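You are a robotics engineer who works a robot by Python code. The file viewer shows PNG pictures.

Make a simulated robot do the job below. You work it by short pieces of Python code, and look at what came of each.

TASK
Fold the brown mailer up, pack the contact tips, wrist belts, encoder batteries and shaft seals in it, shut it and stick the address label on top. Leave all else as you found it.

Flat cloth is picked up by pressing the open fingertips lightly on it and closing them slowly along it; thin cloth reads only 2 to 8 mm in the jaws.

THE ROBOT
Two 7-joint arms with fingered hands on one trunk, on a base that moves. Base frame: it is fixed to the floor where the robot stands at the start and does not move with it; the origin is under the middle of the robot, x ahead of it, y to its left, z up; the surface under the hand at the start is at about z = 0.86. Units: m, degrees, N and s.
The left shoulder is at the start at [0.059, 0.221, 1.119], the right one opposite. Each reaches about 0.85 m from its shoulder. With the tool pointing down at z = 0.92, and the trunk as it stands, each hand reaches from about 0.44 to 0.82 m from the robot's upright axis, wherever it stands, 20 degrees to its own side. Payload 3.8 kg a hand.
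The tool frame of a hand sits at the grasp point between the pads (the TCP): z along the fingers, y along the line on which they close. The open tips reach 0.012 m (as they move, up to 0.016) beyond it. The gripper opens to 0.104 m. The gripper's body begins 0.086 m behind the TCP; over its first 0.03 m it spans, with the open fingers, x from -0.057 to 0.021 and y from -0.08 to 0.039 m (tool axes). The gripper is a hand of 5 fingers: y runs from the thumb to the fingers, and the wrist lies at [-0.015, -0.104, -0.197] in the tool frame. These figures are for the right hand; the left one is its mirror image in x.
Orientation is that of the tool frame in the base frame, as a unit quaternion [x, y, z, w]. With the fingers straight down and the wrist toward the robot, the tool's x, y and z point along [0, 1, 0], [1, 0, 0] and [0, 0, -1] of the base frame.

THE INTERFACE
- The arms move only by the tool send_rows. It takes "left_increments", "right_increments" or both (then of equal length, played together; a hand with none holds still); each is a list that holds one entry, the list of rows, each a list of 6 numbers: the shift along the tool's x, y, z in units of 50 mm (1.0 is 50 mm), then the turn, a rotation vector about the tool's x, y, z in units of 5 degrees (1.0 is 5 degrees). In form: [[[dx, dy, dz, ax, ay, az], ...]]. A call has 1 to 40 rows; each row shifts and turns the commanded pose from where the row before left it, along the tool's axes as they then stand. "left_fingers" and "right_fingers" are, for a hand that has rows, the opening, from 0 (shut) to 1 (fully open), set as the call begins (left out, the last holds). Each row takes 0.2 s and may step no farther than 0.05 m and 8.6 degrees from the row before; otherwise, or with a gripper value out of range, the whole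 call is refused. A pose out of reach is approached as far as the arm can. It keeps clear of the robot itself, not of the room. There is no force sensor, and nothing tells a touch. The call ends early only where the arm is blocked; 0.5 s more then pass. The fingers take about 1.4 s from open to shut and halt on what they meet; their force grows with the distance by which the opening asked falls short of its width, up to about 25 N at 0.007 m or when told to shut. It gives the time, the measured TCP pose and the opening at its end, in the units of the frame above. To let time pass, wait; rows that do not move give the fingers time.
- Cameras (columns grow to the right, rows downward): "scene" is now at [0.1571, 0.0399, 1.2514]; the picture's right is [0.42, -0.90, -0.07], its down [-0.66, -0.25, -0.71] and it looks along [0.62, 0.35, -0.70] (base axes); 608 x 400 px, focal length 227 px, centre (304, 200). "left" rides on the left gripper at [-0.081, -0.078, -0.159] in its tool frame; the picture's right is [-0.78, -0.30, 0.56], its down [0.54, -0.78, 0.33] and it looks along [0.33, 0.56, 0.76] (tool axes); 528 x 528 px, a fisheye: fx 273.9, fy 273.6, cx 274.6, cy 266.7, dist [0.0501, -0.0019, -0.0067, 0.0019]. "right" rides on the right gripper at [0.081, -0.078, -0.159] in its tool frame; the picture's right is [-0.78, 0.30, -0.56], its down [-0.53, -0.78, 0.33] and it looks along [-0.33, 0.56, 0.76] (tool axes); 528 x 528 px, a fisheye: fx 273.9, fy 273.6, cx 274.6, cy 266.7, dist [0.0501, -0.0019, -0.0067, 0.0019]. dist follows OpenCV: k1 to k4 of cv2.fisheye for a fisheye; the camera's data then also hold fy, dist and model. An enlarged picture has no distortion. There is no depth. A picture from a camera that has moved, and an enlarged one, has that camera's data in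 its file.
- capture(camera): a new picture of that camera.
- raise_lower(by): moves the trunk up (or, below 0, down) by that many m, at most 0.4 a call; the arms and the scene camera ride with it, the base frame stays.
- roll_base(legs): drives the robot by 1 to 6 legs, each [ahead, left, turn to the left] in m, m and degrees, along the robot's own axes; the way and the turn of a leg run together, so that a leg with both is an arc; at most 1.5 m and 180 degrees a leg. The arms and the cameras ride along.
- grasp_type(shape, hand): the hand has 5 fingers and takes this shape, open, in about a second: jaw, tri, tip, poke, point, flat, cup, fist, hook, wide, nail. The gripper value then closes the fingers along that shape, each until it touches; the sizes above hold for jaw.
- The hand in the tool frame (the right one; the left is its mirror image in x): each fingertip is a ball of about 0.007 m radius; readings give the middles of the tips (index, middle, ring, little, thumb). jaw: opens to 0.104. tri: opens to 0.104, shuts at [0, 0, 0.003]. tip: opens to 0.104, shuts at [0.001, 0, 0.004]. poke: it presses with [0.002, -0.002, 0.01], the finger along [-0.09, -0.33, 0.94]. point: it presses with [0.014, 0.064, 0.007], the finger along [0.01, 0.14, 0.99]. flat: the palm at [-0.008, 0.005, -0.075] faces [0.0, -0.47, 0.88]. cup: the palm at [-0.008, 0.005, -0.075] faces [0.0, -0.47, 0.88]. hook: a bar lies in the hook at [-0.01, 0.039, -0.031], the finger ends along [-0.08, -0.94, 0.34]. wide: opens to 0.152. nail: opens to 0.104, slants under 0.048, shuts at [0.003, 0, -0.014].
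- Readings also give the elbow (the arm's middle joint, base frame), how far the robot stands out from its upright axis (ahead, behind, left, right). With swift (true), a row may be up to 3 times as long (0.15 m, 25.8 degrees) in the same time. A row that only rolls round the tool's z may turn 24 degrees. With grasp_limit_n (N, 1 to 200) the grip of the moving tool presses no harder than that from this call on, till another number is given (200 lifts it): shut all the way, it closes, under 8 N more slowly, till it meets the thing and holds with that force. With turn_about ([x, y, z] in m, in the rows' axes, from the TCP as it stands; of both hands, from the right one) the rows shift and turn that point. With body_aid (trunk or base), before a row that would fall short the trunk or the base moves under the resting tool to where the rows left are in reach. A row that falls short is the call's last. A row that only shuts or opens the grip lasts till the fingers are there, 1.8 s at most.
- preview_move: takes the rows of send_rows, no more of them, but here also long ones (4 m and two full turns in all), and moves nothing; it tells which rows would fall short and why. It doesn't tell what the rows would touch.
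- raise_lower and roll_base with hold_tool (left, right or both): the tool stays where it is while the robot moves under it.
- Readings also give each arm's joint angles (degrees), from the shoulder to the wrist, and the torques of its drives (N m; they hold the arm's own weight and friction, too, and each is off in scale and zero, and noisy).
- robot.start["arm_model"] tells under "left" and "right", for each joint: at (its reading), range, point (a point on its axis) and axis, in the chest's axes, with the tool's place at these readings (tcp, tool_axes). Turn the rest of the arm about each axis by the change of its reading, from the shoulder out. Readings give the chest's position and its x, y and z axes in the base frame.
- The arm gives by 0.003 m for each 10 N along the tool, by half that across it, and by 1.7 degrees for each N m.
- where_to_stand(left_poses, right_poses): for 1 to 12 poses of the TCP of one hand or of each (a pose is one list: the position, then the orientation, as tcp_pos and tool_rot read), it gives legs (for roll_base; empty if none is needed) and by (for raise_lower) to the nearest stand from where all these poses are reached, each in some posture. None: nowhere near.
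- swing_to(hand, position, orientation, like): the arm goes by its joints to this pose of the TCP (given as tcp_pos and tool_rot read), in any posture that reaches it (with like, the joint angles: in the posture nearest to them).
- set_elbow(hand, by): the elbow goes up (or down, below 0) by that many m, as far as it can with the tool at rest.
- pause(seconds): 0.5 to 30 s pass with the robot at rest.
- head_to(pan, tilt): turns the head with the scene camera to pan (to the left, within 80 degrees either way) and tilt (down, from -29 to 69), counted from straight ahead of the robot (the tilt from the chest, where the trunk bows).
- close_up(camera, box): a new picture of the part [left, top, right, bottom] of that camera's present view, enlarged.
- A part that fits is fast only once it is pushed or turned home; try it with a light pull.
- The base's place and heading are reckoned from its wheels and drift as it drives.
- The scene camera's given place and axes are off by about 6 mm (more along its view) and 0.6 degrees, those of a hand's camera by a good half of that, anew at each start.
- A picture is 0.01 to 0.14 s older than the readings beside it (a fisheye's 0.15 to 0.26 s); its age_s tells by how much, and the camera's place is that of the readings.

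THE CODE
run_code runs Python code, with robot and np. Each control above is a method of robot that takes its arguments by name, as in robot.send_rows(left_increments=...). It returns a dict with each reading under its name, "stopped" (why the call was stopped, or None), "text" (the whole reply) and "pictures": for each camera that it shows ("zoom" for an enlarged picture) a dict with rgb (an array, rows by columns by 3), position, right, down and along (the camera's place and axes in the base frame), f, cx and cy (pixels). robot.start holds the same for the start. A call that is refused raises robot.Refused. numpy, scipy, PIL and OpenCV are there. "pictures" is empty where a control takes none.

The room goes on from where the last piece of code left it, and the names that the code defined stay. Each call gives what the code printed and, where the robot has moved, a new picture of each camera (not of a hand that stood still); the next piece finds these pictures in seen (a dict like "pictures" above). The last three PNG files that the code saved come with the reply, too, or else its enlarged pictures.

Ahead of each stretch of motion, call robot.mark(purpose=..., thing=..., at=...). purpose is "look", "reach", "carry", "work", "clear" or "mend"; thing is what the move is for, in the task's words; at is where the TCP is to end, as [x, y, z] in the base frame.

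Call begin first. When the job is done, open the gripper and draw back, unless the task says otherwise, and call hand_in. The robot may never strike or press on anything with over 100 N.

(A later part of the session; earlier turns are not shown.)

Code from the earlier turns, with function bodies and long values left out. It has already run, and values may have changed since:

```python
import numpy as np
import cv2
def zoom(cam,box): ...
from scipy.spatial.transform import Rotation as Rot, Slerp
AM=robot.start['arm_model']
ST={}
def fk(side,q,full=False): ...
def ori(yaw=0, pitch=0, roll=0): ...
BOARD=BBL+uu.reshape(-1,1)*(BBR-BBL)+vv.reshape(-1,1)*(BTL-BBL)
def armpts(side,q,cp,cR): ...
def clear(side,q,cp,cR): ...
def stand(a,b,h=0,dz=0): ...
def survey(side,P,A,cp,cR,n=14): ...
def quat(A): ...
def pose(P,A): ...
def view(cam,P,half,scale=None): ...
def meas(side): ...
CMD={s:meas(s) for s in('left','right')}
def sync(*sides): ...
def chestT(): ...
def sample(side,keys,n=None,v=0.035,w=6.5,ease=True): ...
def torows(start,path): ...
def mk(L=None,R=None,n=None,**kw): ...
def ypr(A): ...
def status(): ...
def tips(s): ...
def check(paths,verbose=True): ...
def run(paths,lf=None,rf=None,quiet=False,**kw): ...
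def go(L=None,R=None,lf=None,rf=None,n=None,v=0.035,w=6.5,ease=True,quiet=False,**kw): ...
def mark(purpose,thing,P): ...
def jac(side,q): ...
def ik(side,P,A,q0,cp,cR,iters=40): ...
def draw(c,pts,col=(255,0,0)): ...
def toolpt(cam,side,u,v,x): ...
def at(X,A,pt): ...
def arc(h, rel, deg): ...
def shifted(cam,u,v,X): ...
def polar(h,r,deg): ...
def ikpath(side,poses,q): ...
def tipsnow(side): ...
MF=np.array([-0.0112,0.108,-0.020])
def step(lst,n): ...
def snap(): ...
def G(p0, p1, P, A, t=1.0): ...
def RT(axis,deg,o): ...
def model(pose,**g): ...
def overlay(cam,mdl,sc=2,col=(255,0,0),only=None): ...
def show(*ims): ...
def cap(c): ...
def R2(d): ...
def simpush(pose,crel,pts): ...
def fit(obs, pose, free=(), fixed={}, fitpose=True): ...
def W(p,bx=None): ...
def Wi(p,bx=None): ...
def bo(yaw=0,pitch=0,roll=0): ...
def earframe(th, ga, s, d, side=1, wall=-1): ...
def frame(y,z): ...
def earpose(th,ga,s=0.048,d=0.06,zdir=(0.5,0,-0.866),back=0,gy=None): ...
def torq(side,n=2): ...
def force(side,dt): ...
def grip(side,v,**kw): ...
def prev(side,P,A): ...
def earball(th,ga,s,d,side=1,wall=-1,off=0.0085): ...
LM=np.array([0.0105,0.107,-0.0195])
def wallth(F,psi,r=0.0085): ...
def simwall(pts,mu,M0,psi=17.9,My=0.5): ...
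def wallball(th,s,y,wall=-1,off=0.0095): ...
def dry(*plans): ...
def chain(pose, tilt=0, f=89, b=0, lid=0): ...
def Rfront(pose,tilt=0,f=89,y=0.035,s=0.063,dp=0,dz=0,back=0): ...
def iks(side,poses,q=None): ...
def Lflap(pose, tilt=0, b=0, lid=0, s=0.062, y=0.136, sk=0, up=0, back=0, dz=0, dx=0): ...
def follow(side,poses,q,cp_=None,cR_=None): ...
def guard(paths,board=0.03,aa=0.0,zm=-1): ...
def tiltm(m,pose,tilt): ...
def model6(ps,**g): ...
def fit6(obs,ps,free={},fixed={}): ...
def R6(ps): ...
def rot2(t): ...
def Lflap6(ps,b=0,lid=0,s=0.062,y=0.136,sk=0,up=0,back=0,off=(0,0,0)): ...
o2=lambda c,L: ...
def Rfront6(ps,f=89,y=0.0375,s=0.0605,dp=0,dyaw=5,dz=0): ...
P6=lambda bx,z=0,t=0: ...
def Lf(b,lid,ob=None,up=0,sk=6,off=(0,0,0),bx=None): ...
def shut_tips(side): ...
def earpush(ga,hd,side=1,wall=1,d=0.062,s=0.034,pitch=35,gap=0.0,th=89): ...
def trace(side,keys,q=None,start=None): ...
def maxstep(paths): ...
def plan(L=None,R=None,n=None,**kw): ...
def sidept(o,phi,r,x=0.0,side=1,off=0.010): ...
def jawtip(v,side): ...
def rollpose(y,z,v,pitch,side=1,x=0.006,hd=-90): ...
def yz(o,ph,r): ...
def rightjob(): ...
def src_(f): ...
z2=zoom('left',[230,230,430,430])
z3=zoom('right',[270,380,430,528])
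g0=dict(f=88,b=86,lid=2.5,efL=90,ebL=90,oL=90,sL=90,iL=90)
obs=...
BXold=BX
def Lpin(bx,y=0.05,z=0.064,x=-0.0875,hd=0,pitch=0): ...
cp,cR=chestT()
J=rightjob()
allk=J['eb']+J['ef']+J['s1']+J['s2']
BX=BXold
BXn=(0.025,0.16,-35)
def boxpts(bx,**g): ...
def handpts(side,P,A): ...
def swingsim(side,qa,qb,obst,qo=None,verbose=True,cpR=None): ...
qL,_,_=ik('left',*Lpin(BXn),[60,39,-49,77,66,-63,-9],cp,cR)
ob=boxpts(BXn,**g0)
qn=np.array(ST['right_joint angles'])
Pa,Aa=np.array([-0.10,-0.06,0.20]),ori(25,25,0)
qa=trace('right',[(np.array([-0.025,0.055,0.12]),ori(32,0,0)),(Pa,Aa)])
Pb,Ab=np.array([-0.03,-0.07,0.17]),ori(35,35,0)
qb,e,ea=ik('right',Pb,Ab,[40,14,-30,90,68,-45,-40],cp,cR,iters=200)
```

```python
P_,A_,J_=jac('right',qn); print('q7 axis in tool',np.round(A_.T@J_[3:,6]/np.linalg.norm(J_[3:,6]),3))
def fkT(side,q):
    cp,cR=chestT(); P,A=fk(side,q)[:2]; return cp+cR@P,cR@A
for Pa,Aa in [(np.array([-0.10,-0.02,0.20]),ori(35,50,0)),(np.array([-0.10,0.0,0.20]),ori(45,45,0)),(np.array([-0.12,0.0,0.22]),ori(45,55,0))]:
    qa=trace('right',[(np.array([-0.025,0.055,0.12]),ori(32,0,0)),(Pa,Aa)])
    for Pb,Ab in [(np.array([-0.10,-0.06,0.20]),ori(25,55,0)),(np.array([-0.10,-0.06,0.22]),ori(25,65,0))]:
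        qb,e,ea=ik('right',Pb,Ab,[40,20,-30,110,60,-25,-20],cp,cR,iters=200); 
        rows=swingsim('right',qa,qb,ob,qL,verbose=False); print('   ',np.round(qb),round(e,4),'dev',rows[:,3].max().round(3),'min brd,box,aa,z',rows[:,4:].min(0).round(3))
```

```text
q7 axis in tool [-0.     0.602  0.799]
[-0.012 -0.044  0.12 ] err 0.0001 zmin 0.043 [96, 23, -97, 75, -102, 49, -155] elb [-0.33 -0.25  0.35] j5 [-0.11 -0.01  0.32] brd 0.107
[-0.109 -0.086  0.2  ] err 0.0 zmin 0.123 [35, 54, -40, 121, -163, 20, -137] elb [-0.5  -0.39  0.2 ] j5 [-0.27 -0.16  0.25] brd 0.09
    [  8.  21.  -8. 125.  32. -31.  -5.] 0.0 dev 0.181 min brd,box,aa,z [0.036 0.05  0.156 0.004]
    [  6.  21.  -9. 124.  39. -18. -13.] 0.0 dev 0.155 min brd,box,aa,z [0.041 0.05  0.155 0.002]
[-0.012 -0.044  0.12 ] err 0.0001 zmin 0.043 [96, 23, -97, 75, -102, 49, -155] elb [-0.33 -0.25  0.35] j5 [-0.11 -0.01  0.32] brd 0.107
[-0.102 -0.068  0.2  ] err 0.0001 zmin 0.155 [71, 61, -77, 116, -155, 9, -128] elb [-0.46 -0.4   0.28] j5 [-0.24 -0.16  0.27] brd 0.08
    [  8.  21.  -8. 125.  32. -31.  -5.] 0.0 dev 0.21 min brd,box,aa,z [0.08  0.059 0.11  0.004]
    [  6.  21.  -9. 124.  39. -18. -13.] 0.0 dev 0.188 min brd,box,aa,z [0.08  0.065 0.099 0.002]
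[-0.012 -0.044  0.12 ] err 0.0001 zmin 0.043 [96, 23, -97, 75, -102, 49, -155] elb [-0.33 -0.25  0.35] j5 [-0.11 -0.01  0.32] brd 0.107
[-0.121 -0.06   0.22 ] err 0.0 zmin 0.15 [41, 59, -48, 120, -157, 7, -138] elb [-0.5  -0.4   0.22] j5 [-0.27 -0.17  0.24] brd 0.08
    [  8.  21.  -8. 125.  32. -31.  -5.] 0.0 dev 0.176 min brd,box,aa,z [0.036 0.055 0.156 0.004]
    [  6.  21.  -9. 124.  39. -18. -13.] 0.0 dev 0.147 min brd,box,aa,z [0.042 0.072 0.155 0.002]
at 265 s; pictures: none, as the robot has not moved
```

```python
HS=[([0,0,0],0.016),([0.010,0.028,-0.02],0.012),([-0.01,0.028,-0.02],0.012),([-0.03,0.028,-0.025],0.012),([-0.047,0.026,-0.035],0.012),([0.01,0.028,-0.06],0.014),([-0.015,0.028,-0.06],0.014),([-0.044,0.025,-0.07],0.014),([0,-0.025,-0.025],0.012),([0.003,-0.04,-0.055],0.018),([0,-0.04,-0.09],0.024)]
def handpts(side,P,A):
    sg=1 if side=='right' else -1
    return np.array([P+A@(np.array(p)*[sg,1,1]) for p,r in HS]),np.array([r for p,r in HS])
OBS={'printer':([-0.315,0.098,0],[-0.208,0.22,0.076]),'green':([-0.34,0,0],[-0.255,0.05,0.025]),'yellow':([-0.30,-0.205,0],[-0.21,-0.115,0.025])}
def boxd(o,r,lo,hi): return (np.linalg.norm(np.maximum(0,np.maximum(np.array(lo)-o,o-np.array(hi))),axis=1)-r).min()
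def trace2(side,keys,q,start=None,cpR=None,pr=True):
    cp,cR=cpR or chestT(); last=start or CMD[side]; worst={}
    for k in keys:
        sl=Slerp([0,1],Rot.from_matrix([last[1],k[1]])); d={}
        for t in (0.25,0.5,0.75,1):
            P=last[0]*(1-t)+k[0]*t; A=sl(t).as_matrix(); q,e,ea=ik(side,P,A,q,cp,cR)
            o,r,pts=armpts(side,q,cp,cR); h,hr=handpts(side,P,A); o=np.vstack([o,h]); r=np.r_[r,hr]
            dd={n:boxd(o,r,*v) for n,v in OBS.items()}; dd['brd']=(np.linalg.norm(o[:,None]-BOARD[None],axis=2).min(1)-r).min()
            dd['table']=boxd(o[:-len(HS)],r[:-len(HS)],[-0.41,-1.02,-0.05],[0.29,0.351,0]); dd['-err']=-e
            for n in dd: d[n]=min(d.get(n,9),dd[n]); worst[n]=min(worst.get(n,9),dd[n])
        if pr: print(np.round(Wi(k[0]),3),np.round(q).astype(int).tolist(),'elb',np.round(pts[3],2),{n:round(float(v),3) for n,v in d.items()})
        last=k
    if not pr: print({n:round(float(v),3) for n,v in worst.items()},np.round(q).astype(int).tolist())
    return q
for bx in [(0.025,0.16,-35),(0.045,0.17,-35),(0.06,0.17,-35),(0.06,0.17,-40),(0.06,0.18,-30)]:
    BX=bx; J=rightjob(); J['s1']=[at(W([-0.03,-0.32,0.03]),bo(76,0,0),MF)]+J['s1'][1:]; allk=J['eb']+J['ef']+J['s1']+J['s2']
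    print(bx)
    for q0 in ([31,14,-11,77,68,-45,-52],[50,30,-45,77,90,-45,-52]):
        q,e,ea=ik('right',*allk[0],q0,cp,cR,iters=200); trace2('right',allk,q,start=allk[0],pr=False)
    print('  left',np.round(ik('left',*Lpin(bx),[60,39,-49,77,66,-63,-9],cp,cR)[0]))
BX=BXold
```

```text
(0.025, 0.16, -35)
{'printer': 0.026, 'green': 0.025, 'yellow': -0.016, 'brd': 0.035, 'table': 0.026, '-err': -0.0} [59, 7, -44, 63, 50, -74, -22]
{'printer': 0.026, 'green': 0.025, 'yellow': -0.016, 'brd': 0.006, 'table': 0.026, '-err': -0.0} [69, 14, -65, 63, 68, -64, -15]
  left [ 60.  39. -49.  77.  66. -63.  -9.]
(0.045, 0.17, -35)
{'printer': 0.023, 'green': 0.039, 'yellow': -0.016, 'brd': 0.038, 'table': 0.026, '-err': -0.0} [63, 3, -43, 52, 50, -71, -25]
{'printer': 0.023, 'green': 0.039, 'yellow': -0.016, 'brd': 0.013, 'table': 0.026, '-err': -0.0} [72, 9, -66, 52, 70, -63, -20]
  left [ 62.  36. -49.  70.  67. -62. -14.]
(0.06, 0.17, -35)
{'printer': 0.028, 'green': 0.048, 'yellow': -0.016, 'brd': 0.032, 'table': 0.026, '-err': -0.0} [66, 0, -43, 44, 51, -69, -29]
{'printer': 0.028, 'green': 0.048, 'yellow': -0.016, 'brd': 0.014, 'table': 0.026, '-err': -0.0} [74, 5, -66, 44, 72, -62, -24]
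  left [ 64.  33. -49.  64.  68. -62. -17.]
(0.06, 0.17, -40)
{'printer': 0.006, 'green': 0.044, 'yellow': -0.011, 'brd': 0.055, 'table': 0.026, '-err': -0.0} [62, 0, -41, 51, 44, -71, -21]
{'printer': 0.006, 'green': 0.044, 'yellow': -0.011, 'brd': 0.022, 'table': 0.026, '-err': -0.0} [71, 7, -64, 51, 65, -63, -14]
  left [ 67.  31. -49.  57.  72. -63. -27.]
(0.06, 0.18, -30)
{'printer': 0.042, 'green': 0.055, 'yellow': -0.015, 'brd': 0.013, 'table': 0.026, '-err': -0.0} [71, -4, -44, 33, 56, -67, -39]
{'printer': 0.042, 'green': 0.055, 'yellow': -0.015, 'brd': 0.01, 'table': 0.026, '-err': -0.0} [77, 0, -67, 33, 79, -62, -36]
  left [ 63.  36. -49.  69.  64. -62.  -9.]
at 265 s; pictures: none, as the robot has not moved
```

```python
BX=(0.04,0.165,-35); J=rightjob(); J['s1']=[at(W([-0.03,-0.32,0.03]),bo(76,0,0),MF)]+J['s1'][1:]; allk=J['eb']+J['ef']+J['s1']+J['s2']
q,e,ea=ik('right',*allk[0],[31,14,-11,77,68,-45,-52],cp,cR,iters=200); trace2('right',allk,q,start=allk[0])
BX=BXold
print(MF,LM)
sc=cap('scene')
zy=zoom('scene',[340,240,420,320]); show(cv2.resize(zy['rgb'],None,fx=1.5,fy=1.5))
```

```text
[ 0.111 -0.193  0.039] [35, 13, -11, 72, 69, -45, -54] elb [-0.45 -0.22  0.11] {'printer': 0.174, 'green': 0.139, 'yellow': 0.055, 'brd': 0.039, 'table': 0.048, '-err': -0.0}
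[ 0.046 -0.179  0.04 ] [28, 13, -14, 83, 66, -46, -50] elb [-0.47 -0.22  0.09] {'printer': 0.135, 'green': 0.1, 'yellow': 0.051, 'brd': 0.045, 'table': 0.044, '-err': -0.0}
[ 0.026 -0.101  0.04 ] [26, -6, -14, 82, 20, -35, -21] elb [-0.48 -0.12  0.09] {'printer': 0.034, 'green': 0.073, 'yellow': 0.047, 'brd': 0.093, 'table': 0.039, '-err': -0.0}
[-0.06  -0.238  0.058] [3, 12, -13, 118, 39, -45, -26] elb [-0.6  -0.22  0.06] {'printer': 0.041, 'green': 0.067, 'yellow': 0.053, 'brd': 0.124, 'table': 0.048, '-err': -0.0}
[-0.113 -0.19   0.039] [-1, 1, -20, 117, 22, -42, -22] elb [-0.61 -0.16  0.05] {'printer': 0.026, 'green': 0.035, 'yellow': 0.069, 'brd': 0.143, 'table': 0.054, '-err': -0.0}
[-0.045 -0.178  0.04 ] [18, 15, -20, 99, 58, -43, -39] elb [-0.52 -0.23  0.08] {'printer': 0.04, 'green': 0.049, 'yellow': 0.052, 'brd': 0.114, 'table': 0.052, '-err': -0.0}
[-0.027 -0.099  0.04 ] [46, 6, -24, 58, 86, -60, -74] elb [-0.4  -0.18  0.14] {'printer': 0.095, 'green': 0.069, 'yellow': 0.05, 'brd': 0.1, 'table': 0.043, '-err': -0.0}
[-0.067 -0.422  0.01 ] [-1, 52, -9, 128, 55, -65, -7] elb [-0.61 -0.39  0.16] {'printer': 0.105, 'green': 0.074, 'yellow': -0.016, 'brd': 0.056, 'table': 0.045, '-err': -0.0}
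[-0.067 -0.377 -0.009] [8, 44, -19, 122, 48, -67, -6] elb [-0.58 -0.36  0.13] {'printer': 0.164, 'green': 0.076, 'yellow': -0.016, 'brd': 0.066, 'table': 0.026, '-err': -0.0}
[-0.026 -0.335  0.089] [31, 39, -22, 115, 58, -82, -10] elb [-0.49 -0.34  0.15] {'printer': 0.16, 'green': 0.081, 'yellow': -0.004, 'brd': 0.059, 'table': 0.051, '-err': -0.0}
[-0.026 -0.229  0.13 ] [49, 24, -33, 100, 51, -86, -5] elb [-0.4  -0.26  0.17] {'printer': 0.136, 'green': 0.126, 'yellow': 0.084, 'brd': 0.073, 'table': 0.087, '-err': -0.0}
[-0.022 -0.173  0.096] [68, 6, -46, 63, 48, -94, -10] elb [-0.34 -0.17  0.23] {'printer': 0.129, 'green': 0.163, 'yellow': 0.113, 'brd': 0.089, 'table': 0.111, '-err': -0.0}
[-0.005 -0.295  0.112] [32, 36, -20, 109, 64, -72, -19] elb [-0.48 -0.33  0.14] {'printer': 0.133, 'green': 0.15, 'yellow': 0.107, 'brd': 0.036, 'table': 0.089, '-err': -0.0}
[-0.007 -0.204  0.133] [40, 25, -26, 100, 60, -65, -20] elb [-0.44 -0.27  0.14] {'printer': 0.152, 'green': 0.156, 'yellow': 0.123, 'brd': 0.044, 'table': 0.074, '-err': -0.0}
[-0.005 -0.103  0.063] [63, 3, -42, 57, 51, -71, -24] elb [-0.35 -0.16  0.21] {'printer': 0.135, 'green': 0.176, 'yellow': 0.1, 'brd': 0.08, 'table': 0.083, '-err': -0.0}
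[-0.005 -0.125  0.026] [61, 4, -44, 56, 50, -72, -24] elb [-0.36 -0.16  0.2 ] {'printer': 0.107, 'green': 0.171, 'yellow': 0.117, 'brd': 0.115, 'table': 0.062, '-err': -0.0}
[-0.0112  0.108  -0.02  ] [ 0.0105  0.107  -0.0195]
at 265 s; pictures: v146.png
```

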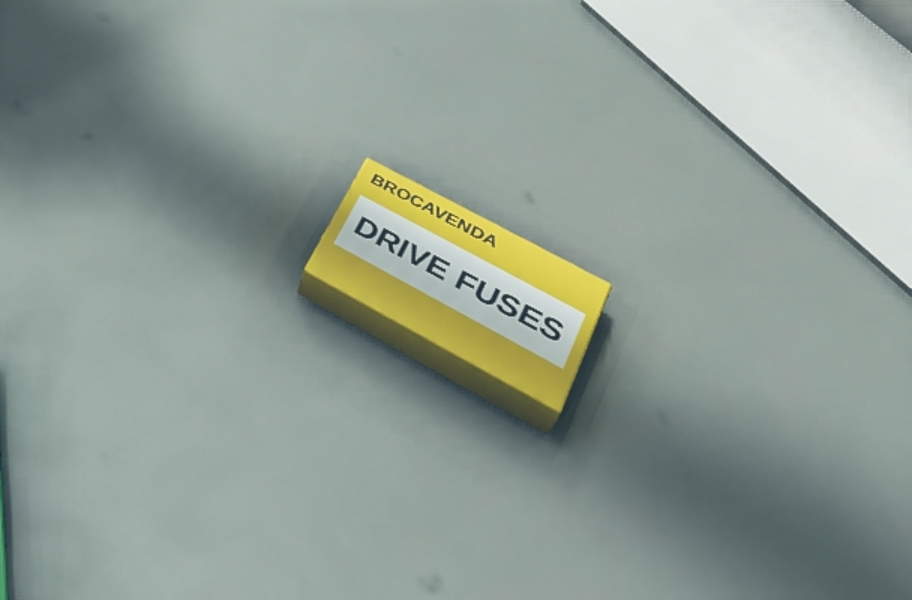

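```python
BXn=(0.04,0.165,-35)
Rk=[(np.array([-0.016,0.062,0.06]),ori(32,0,0)),(np.array([-0.035,0.02,0.135]),ori(34,12,0)),(np.array([-0.11,-0.06,0.19]),ori(38,48,0))]
Lk=[(W([-0.03,0.115,0.122]),bo(-65,0,0)),(W([-0.075,0.08,0.122]),bo(-25,0,0)),(W([-0.0875,0.05,0.108]),bo(0,0,0))]
p=plan(L=Lk,R=Rk,n=15)
mark('reach','brown mailer front wall',Lk[-1][0])
r=run(p,rf=0.3)
```

```text
rows 15 board 0.056 arm-arm 0.042 zmin 0.061 ikerr 0.0001 every row is in reach
left jaw p [-0.1322  0.1136  0.1094] ypr [21.7  0.   0.3] err mm [-2.1 -1.   1.4] deg 0.3 gap 0.0421 q [56.1, 20.2, -54.6, 105.7, 17.7, -109.3, 73.3] elb [-0.376  0.358  0.183]
right tri p [-0.1107 -0.06    0.1894] ypr [38.1 48.1 -0.1] err mm [-0.7  0.  -0.6] deg 0.2 gap 0.03 q [42.1, 67.5, -49.9, 121.0, -165.0, 9.6, -125.1] elb [-0.518 -0.422  0.253]
at 269 s; pictures: scene, right, left
```

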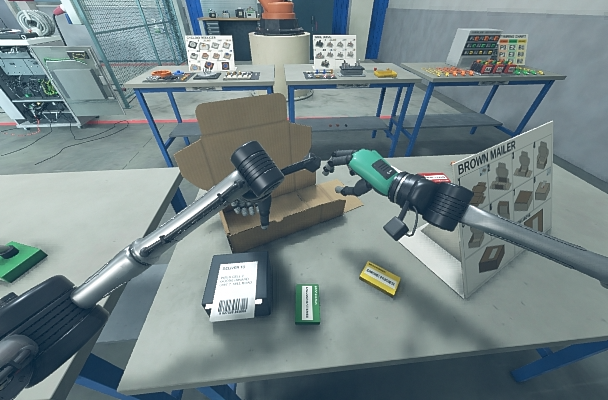

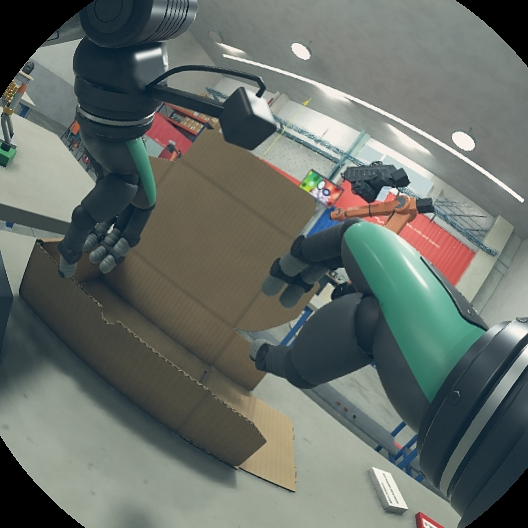

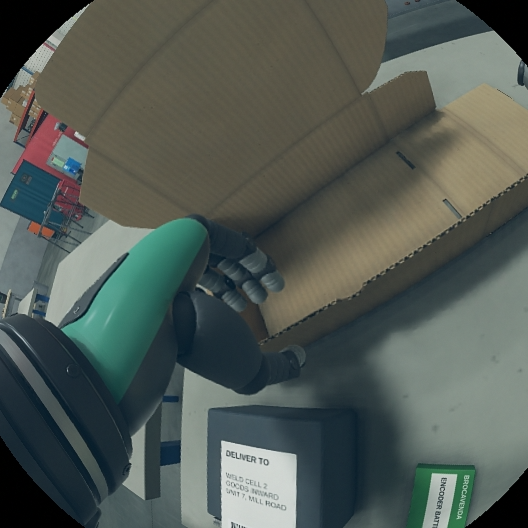

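```python
cl=cap('left'); cr=cap('right'); zb=zoom('scene',[440,115,570,305])
m_=model(BX,**g0)
show(overlay(cl,m_),overlay(cr,m_),cv2.resize(zb['rgb'],None,fx=2,fy=2,interpolation=cv2.INTER_CUBIC))
```

```text
at 269 s; pictures: v147.png, v148.png, v149.png
```

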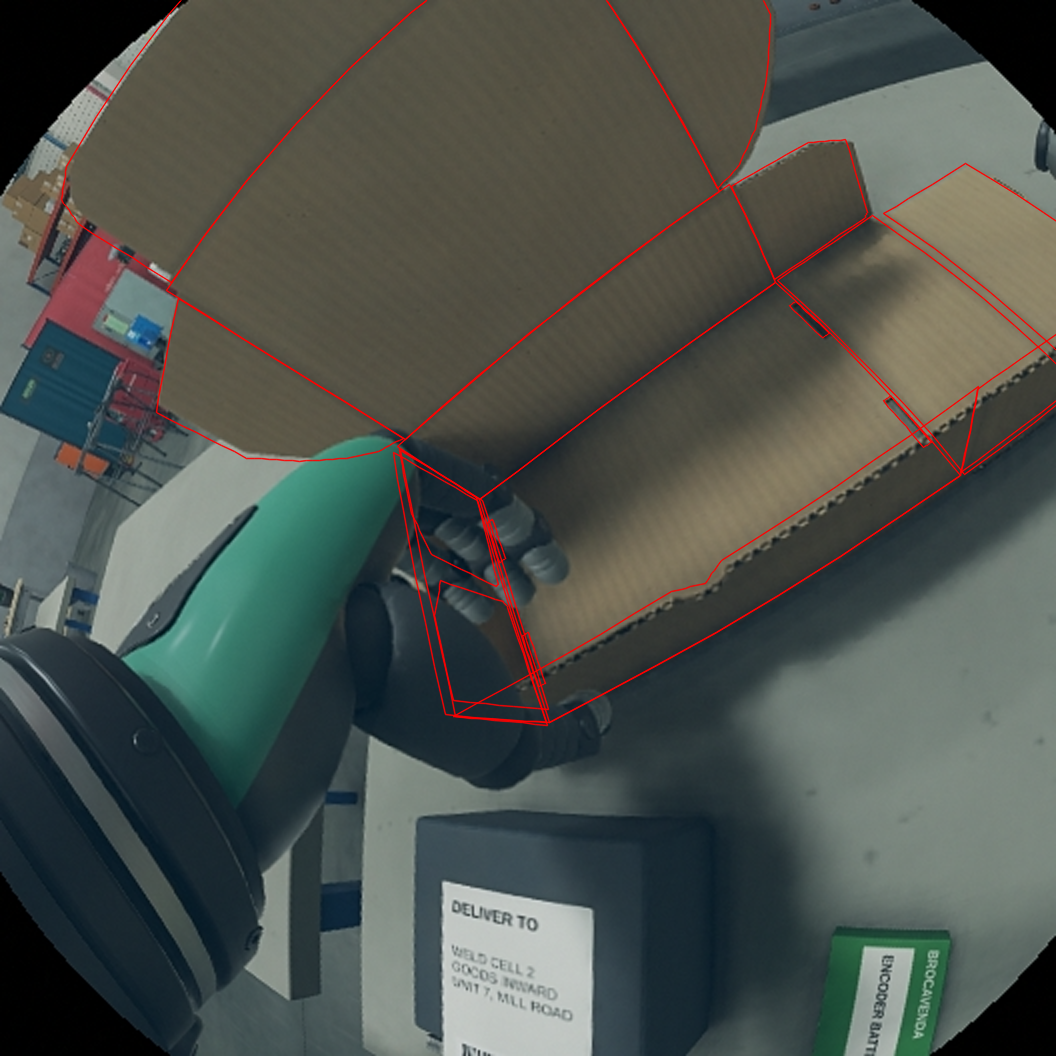

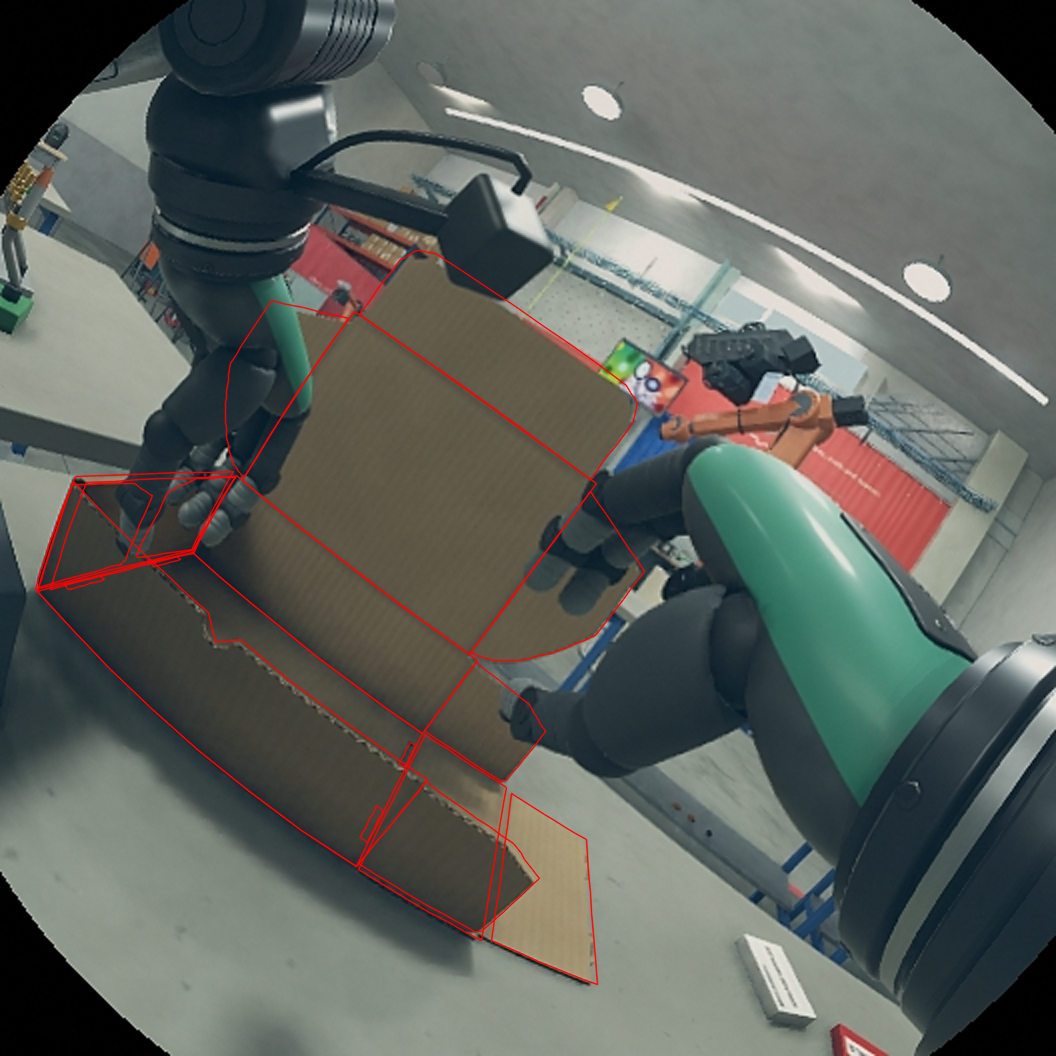

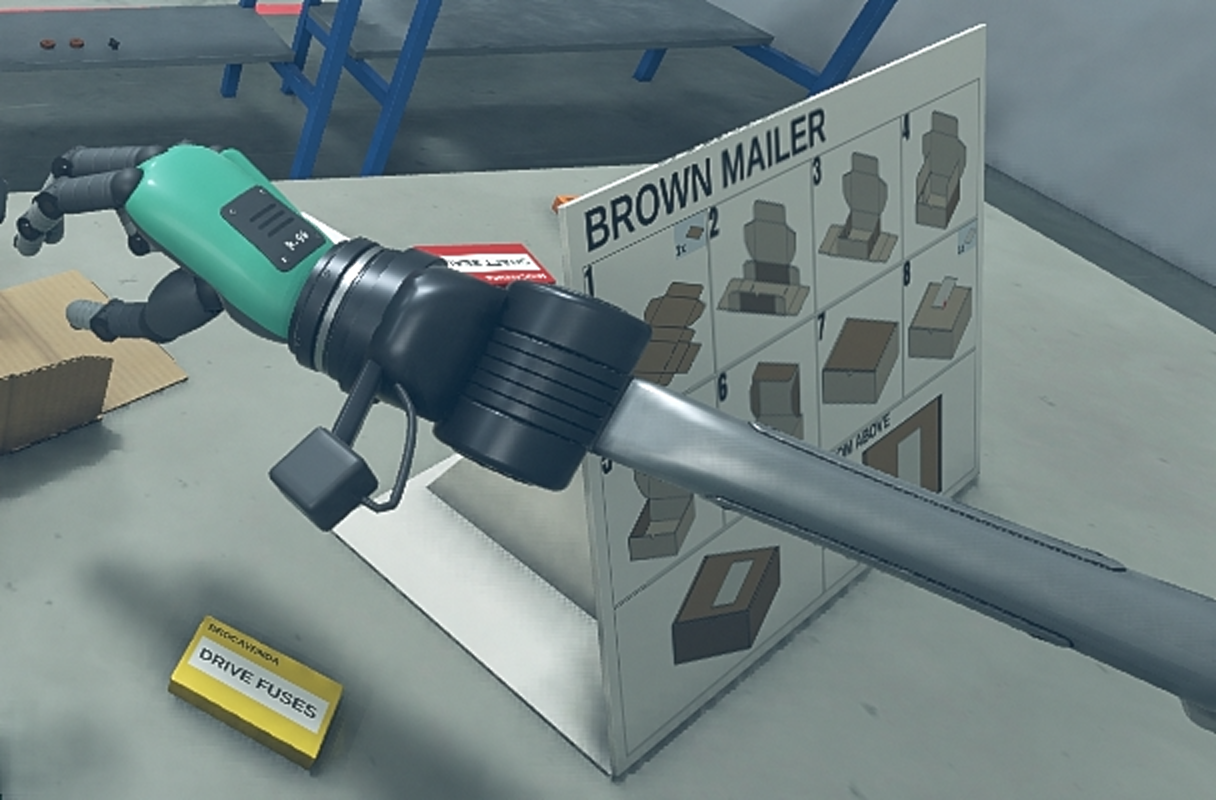

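```python
def Lpin(bx,y=0.05,z=0.060,x=-0.0885,hd=0,pitch=0): return (W([x,y,z],bx),ori(bx[2]+hd,pitch,0))
mark('reach','brown mailer front wall',Lpin(BX)[0])
run(plan(L=[Lpin(BX)],n=3),quiet=True)
grip('left',0.0); status()
ks=[Lpin(tuple(np.array(BX)*(1-t)+np.array(BXn)*t)) for t in (0.25,0.5,0.75,1)]
p=plan(L=ks,n=14)
mark('carry','brown mailer',ks[-1][0])
r=run(p); BX=BXn
```

```text
rows 3 board 0.239 arm-arm 0.044 zmin 0.095 ikerr 0.0 every row is in reach
left jaw p [-0.1315  0.1137  0.0614] ypr [21.7  0.   0.3] err mm [-0.5 -0.5  1.4] deg 0.3 gap 0.0009 q [51.7, 21.2, -57.0, 103.8, 14.4, -103.5, 74.8] elb [-0.39   0.363  0.164]
right tri p [-0.1107 -0.0598  0.1895] ypr [38.1 48.1 -0.1] err mm [-0.7  0.2 -0.5] deg 0.2 gap 0.03 q [42.2, 67.5, -49.9, 121.0, -165.0, 9.6, -125.1] elb [-0.518 -0.422  0.253]
rows 14 board 0.253 arm-arm 0.056 zmin 0.095 ikerr 0.0 every row is in reach
left jaw p [-0.0063  0.2566  0.0599] ypr [-35.3   0.2  -0.1] err mm [-2.5 -0.1 -0.1] deg 0.4 gap 0.0005 q [59.4, 36.6, -46.3, 73.4, 64.9, -63.3, -12.6] elb [-0.391  0.435  0.218]
right tri p [-0.1106 -0.0598  0.1894] ypr [38.1 48.1 -0.1] err mm [-0.6  0.2 -0.6] deg 0.2 gap 0.03 q [42.1, 67.5, -49.9, 121.0, -165.0, 9.6, -125.2] elb [-0.518 -0.422  0.253]
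at 276 s; pictures: scene, left
```

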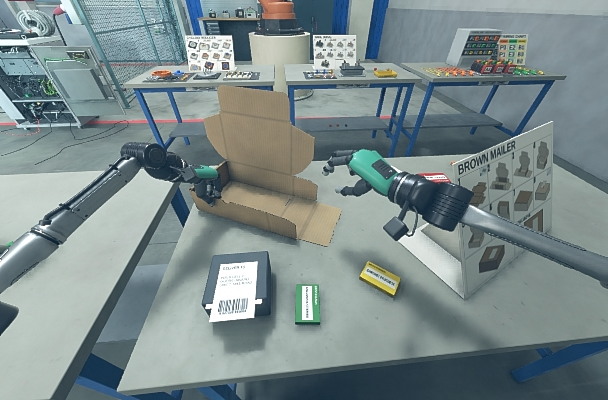

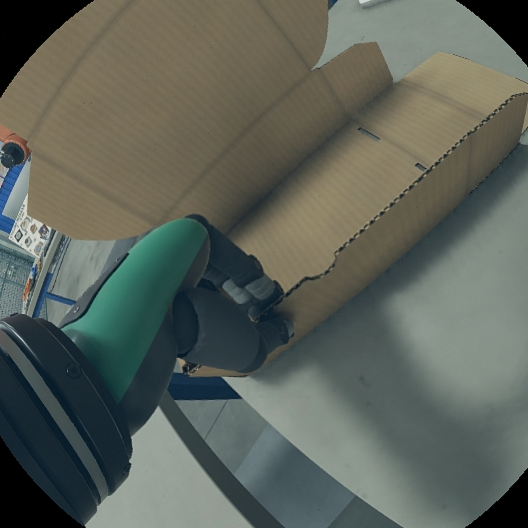

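```python
cl=cap('left'); cr=cap('right'); sc=cap('scene')
m_=model(BX,**g0)
show(overlay(cl,m_),overlay(cr,m_),overlay(sc,m_))
```

```text
at 276 s; pictures: v150.png, v151.png, v152.png
```

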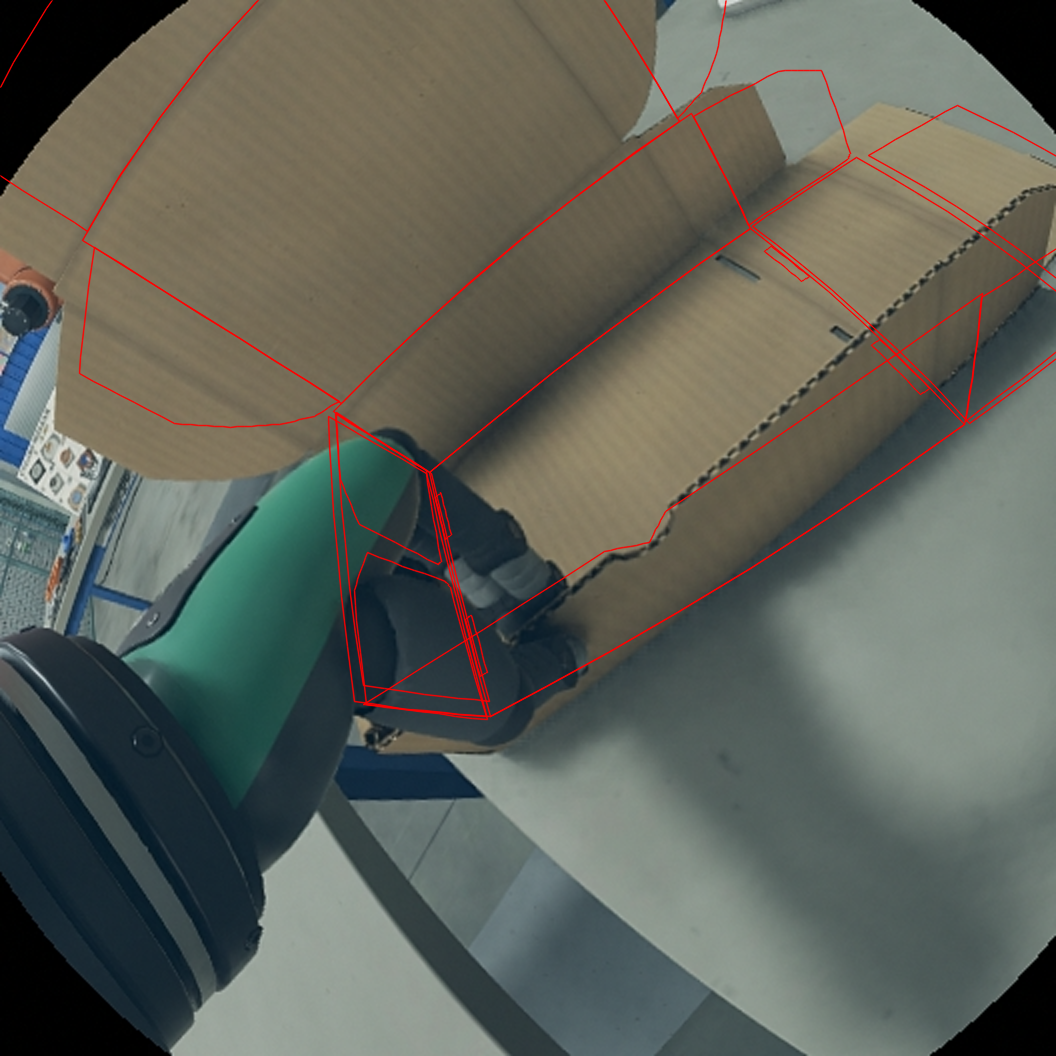

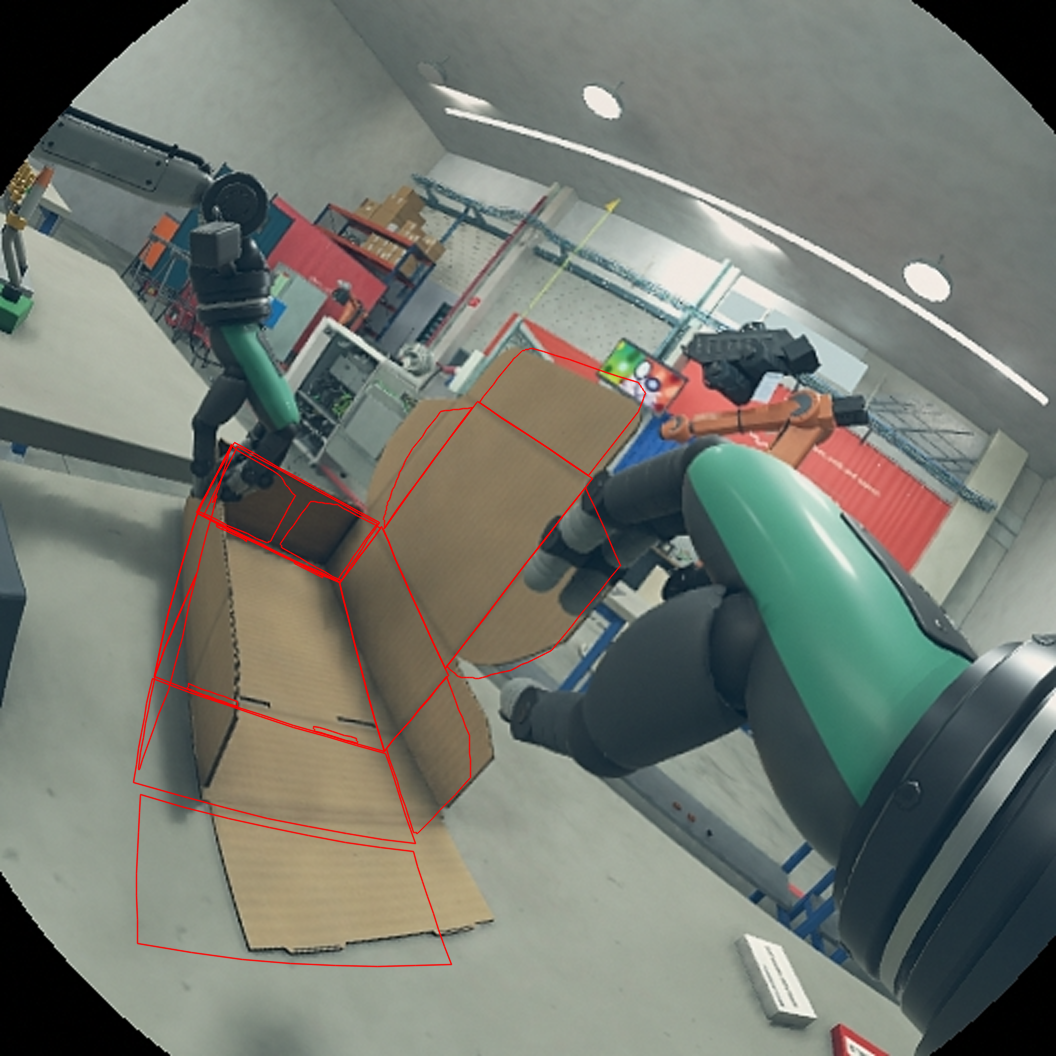

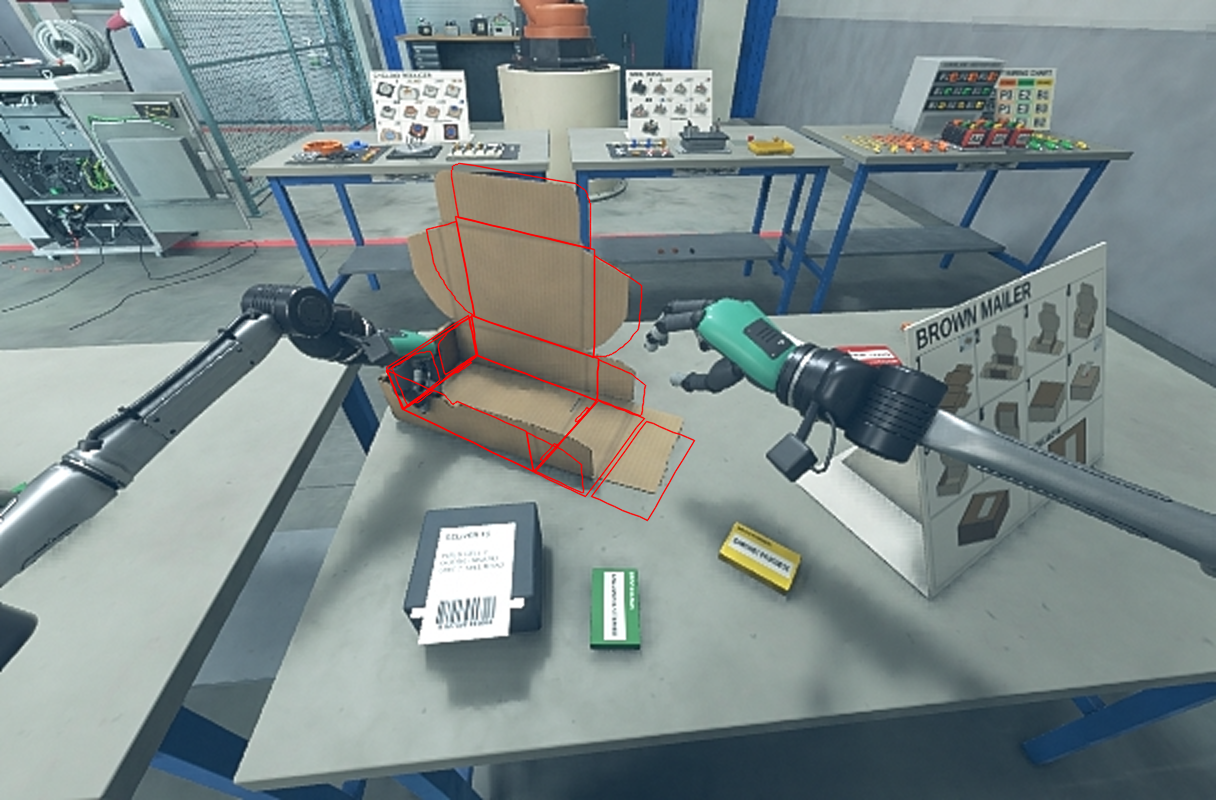

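```python
obs=o2(cl,[('iR',2,879,103),('ebR',1,786,160),('slotR1',1,716,259),('slotR1',3,761,277)])+o2(cr,[('iR',1,250,950),('iR',2,494,920),('slotR1',0,338,717),('slotR0',1,269,702)])
BXm,g=fit(obs,BX,{},fixed=g0)
print(Wi(meas('left')[0],BXm))
m_=model(BXm,**g0)
show(overlay(cl,m_),overlay(cr,m_))
```

```text
pose [  0.0498   0.1732 -26.5795] {'f': 88.0, 'b': 86.0, 'lid': 2.5, 'efL': 90.0, 'ebL': 90.0, 'oL': 90.0, 'sL': 90.0, 'iL': 90.0} res mm [2.6 3.  1.5 1.4 1.9 1.8 1.5 1.4]
[-0.0875  0.0495  0.0599]
at 276 s; pictures: v153.png, v154.png
```

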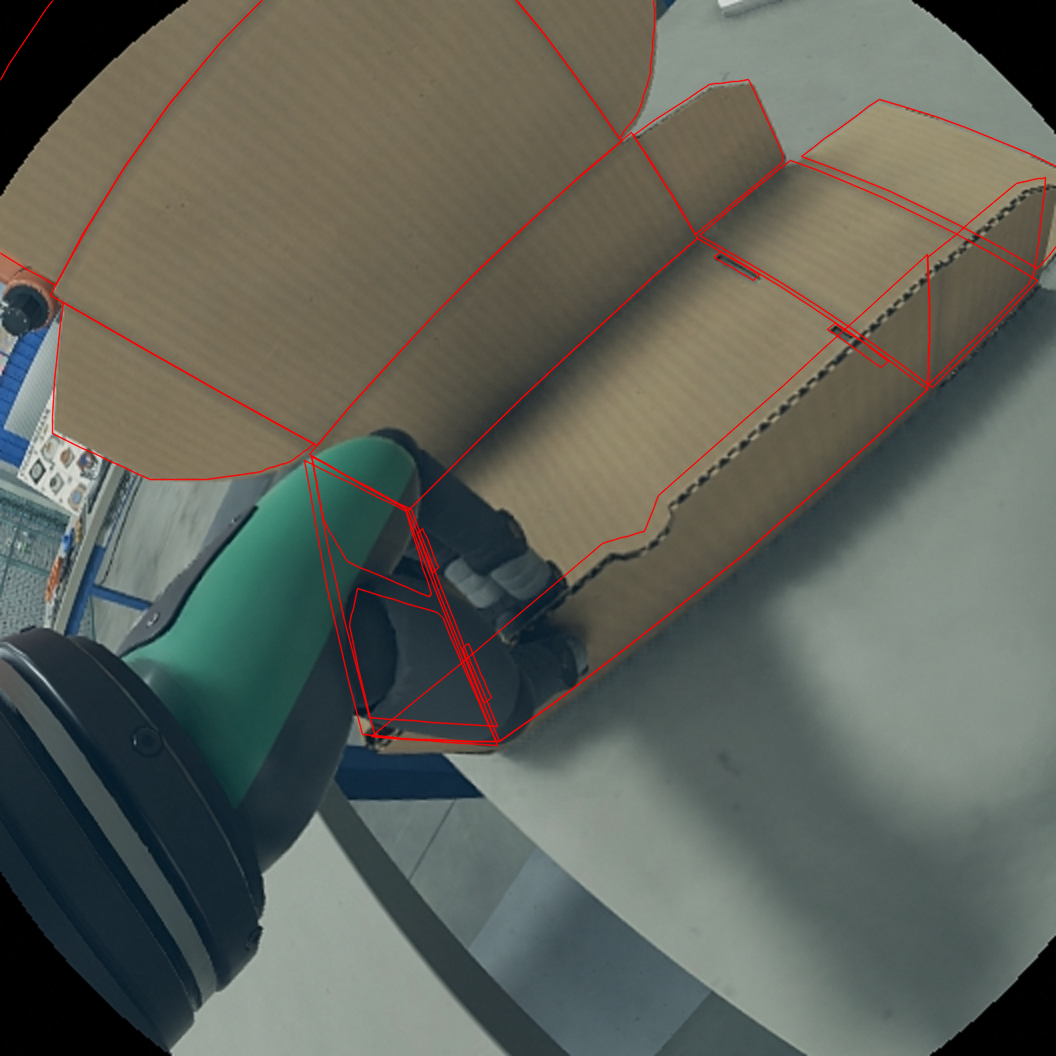

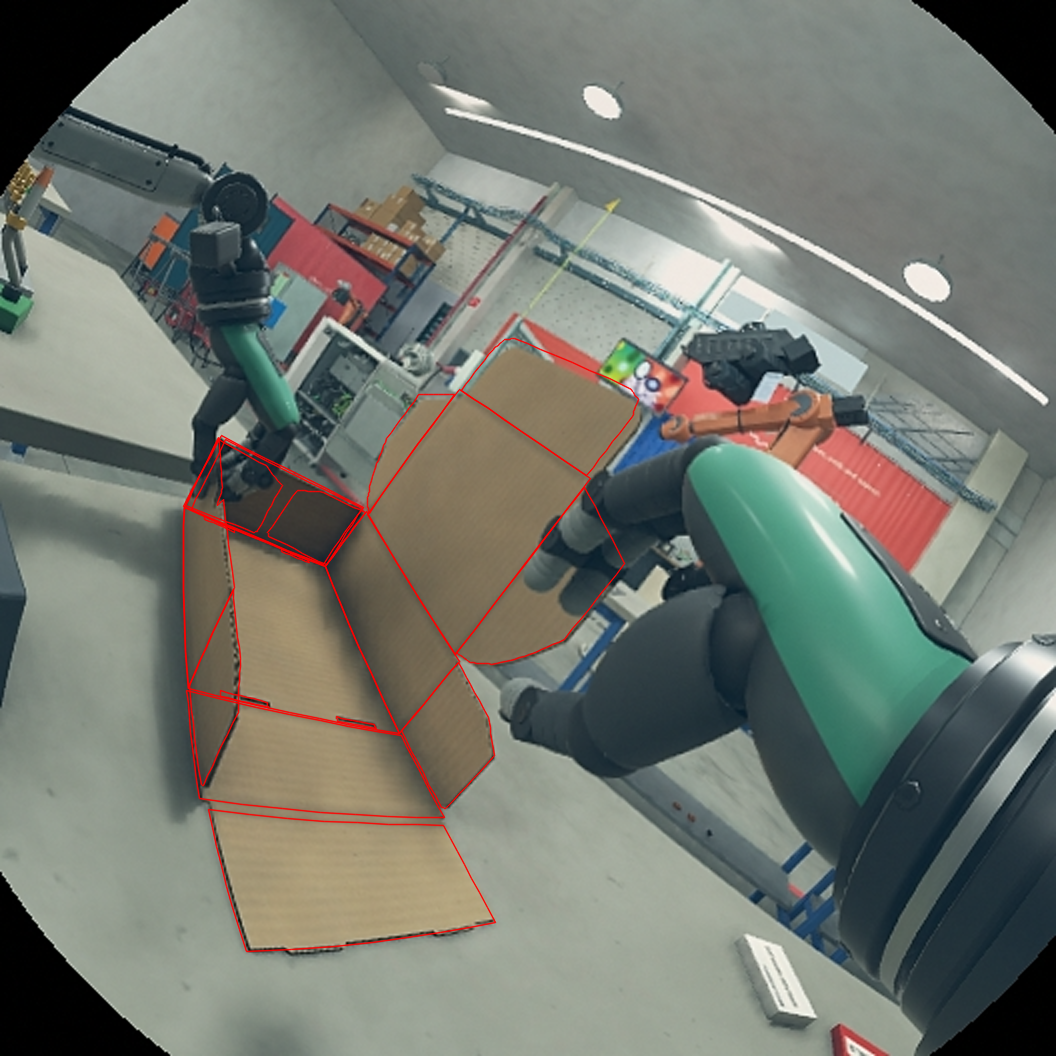

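```python
P=CMD['left'][0].copy()
ks=[(P,ori(-44,0,0)),(P+[0,0,-0.005],ori(-44,0,0))]
t0=np.array(torq('left')) if 'torq' in globals() else None
p=plan(L=ks,n=5)
mark('carry','brown mailer',ks[-1][0])
r=run(p)
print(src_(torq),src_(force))
cl=cap('left'); cr=cap('right')
m_=model(BX,**g0)
show(overlay(cl,m_),overlay(cr,m_))
```

```text
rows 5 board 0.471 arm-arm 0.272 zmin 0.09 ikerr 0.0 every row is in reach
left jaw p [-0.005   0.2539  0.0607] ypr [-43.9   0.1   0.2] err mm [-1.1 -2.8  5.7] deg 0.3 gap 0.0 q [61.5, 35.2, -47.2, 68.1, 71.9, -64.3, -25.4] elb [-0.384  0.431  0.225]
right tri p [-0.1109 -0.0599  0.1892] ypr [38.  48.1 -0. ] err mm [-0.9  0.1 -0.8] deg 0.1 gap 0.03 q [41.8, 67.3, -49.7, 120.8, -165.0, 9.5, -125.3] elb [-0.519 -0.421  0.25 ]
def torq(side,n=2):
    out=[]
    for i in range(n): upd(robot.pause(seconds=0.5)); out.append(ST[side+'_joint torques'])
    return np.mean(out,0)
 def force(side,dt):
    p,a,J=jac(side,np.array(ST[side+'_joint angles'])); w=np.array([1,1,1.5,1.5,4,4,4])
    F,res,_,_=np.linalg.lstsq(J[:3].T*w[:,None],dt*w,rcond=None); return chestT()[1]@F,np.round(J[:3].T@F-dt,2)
at 278 s; pictures: scene, left, v155.png, v156.png
```

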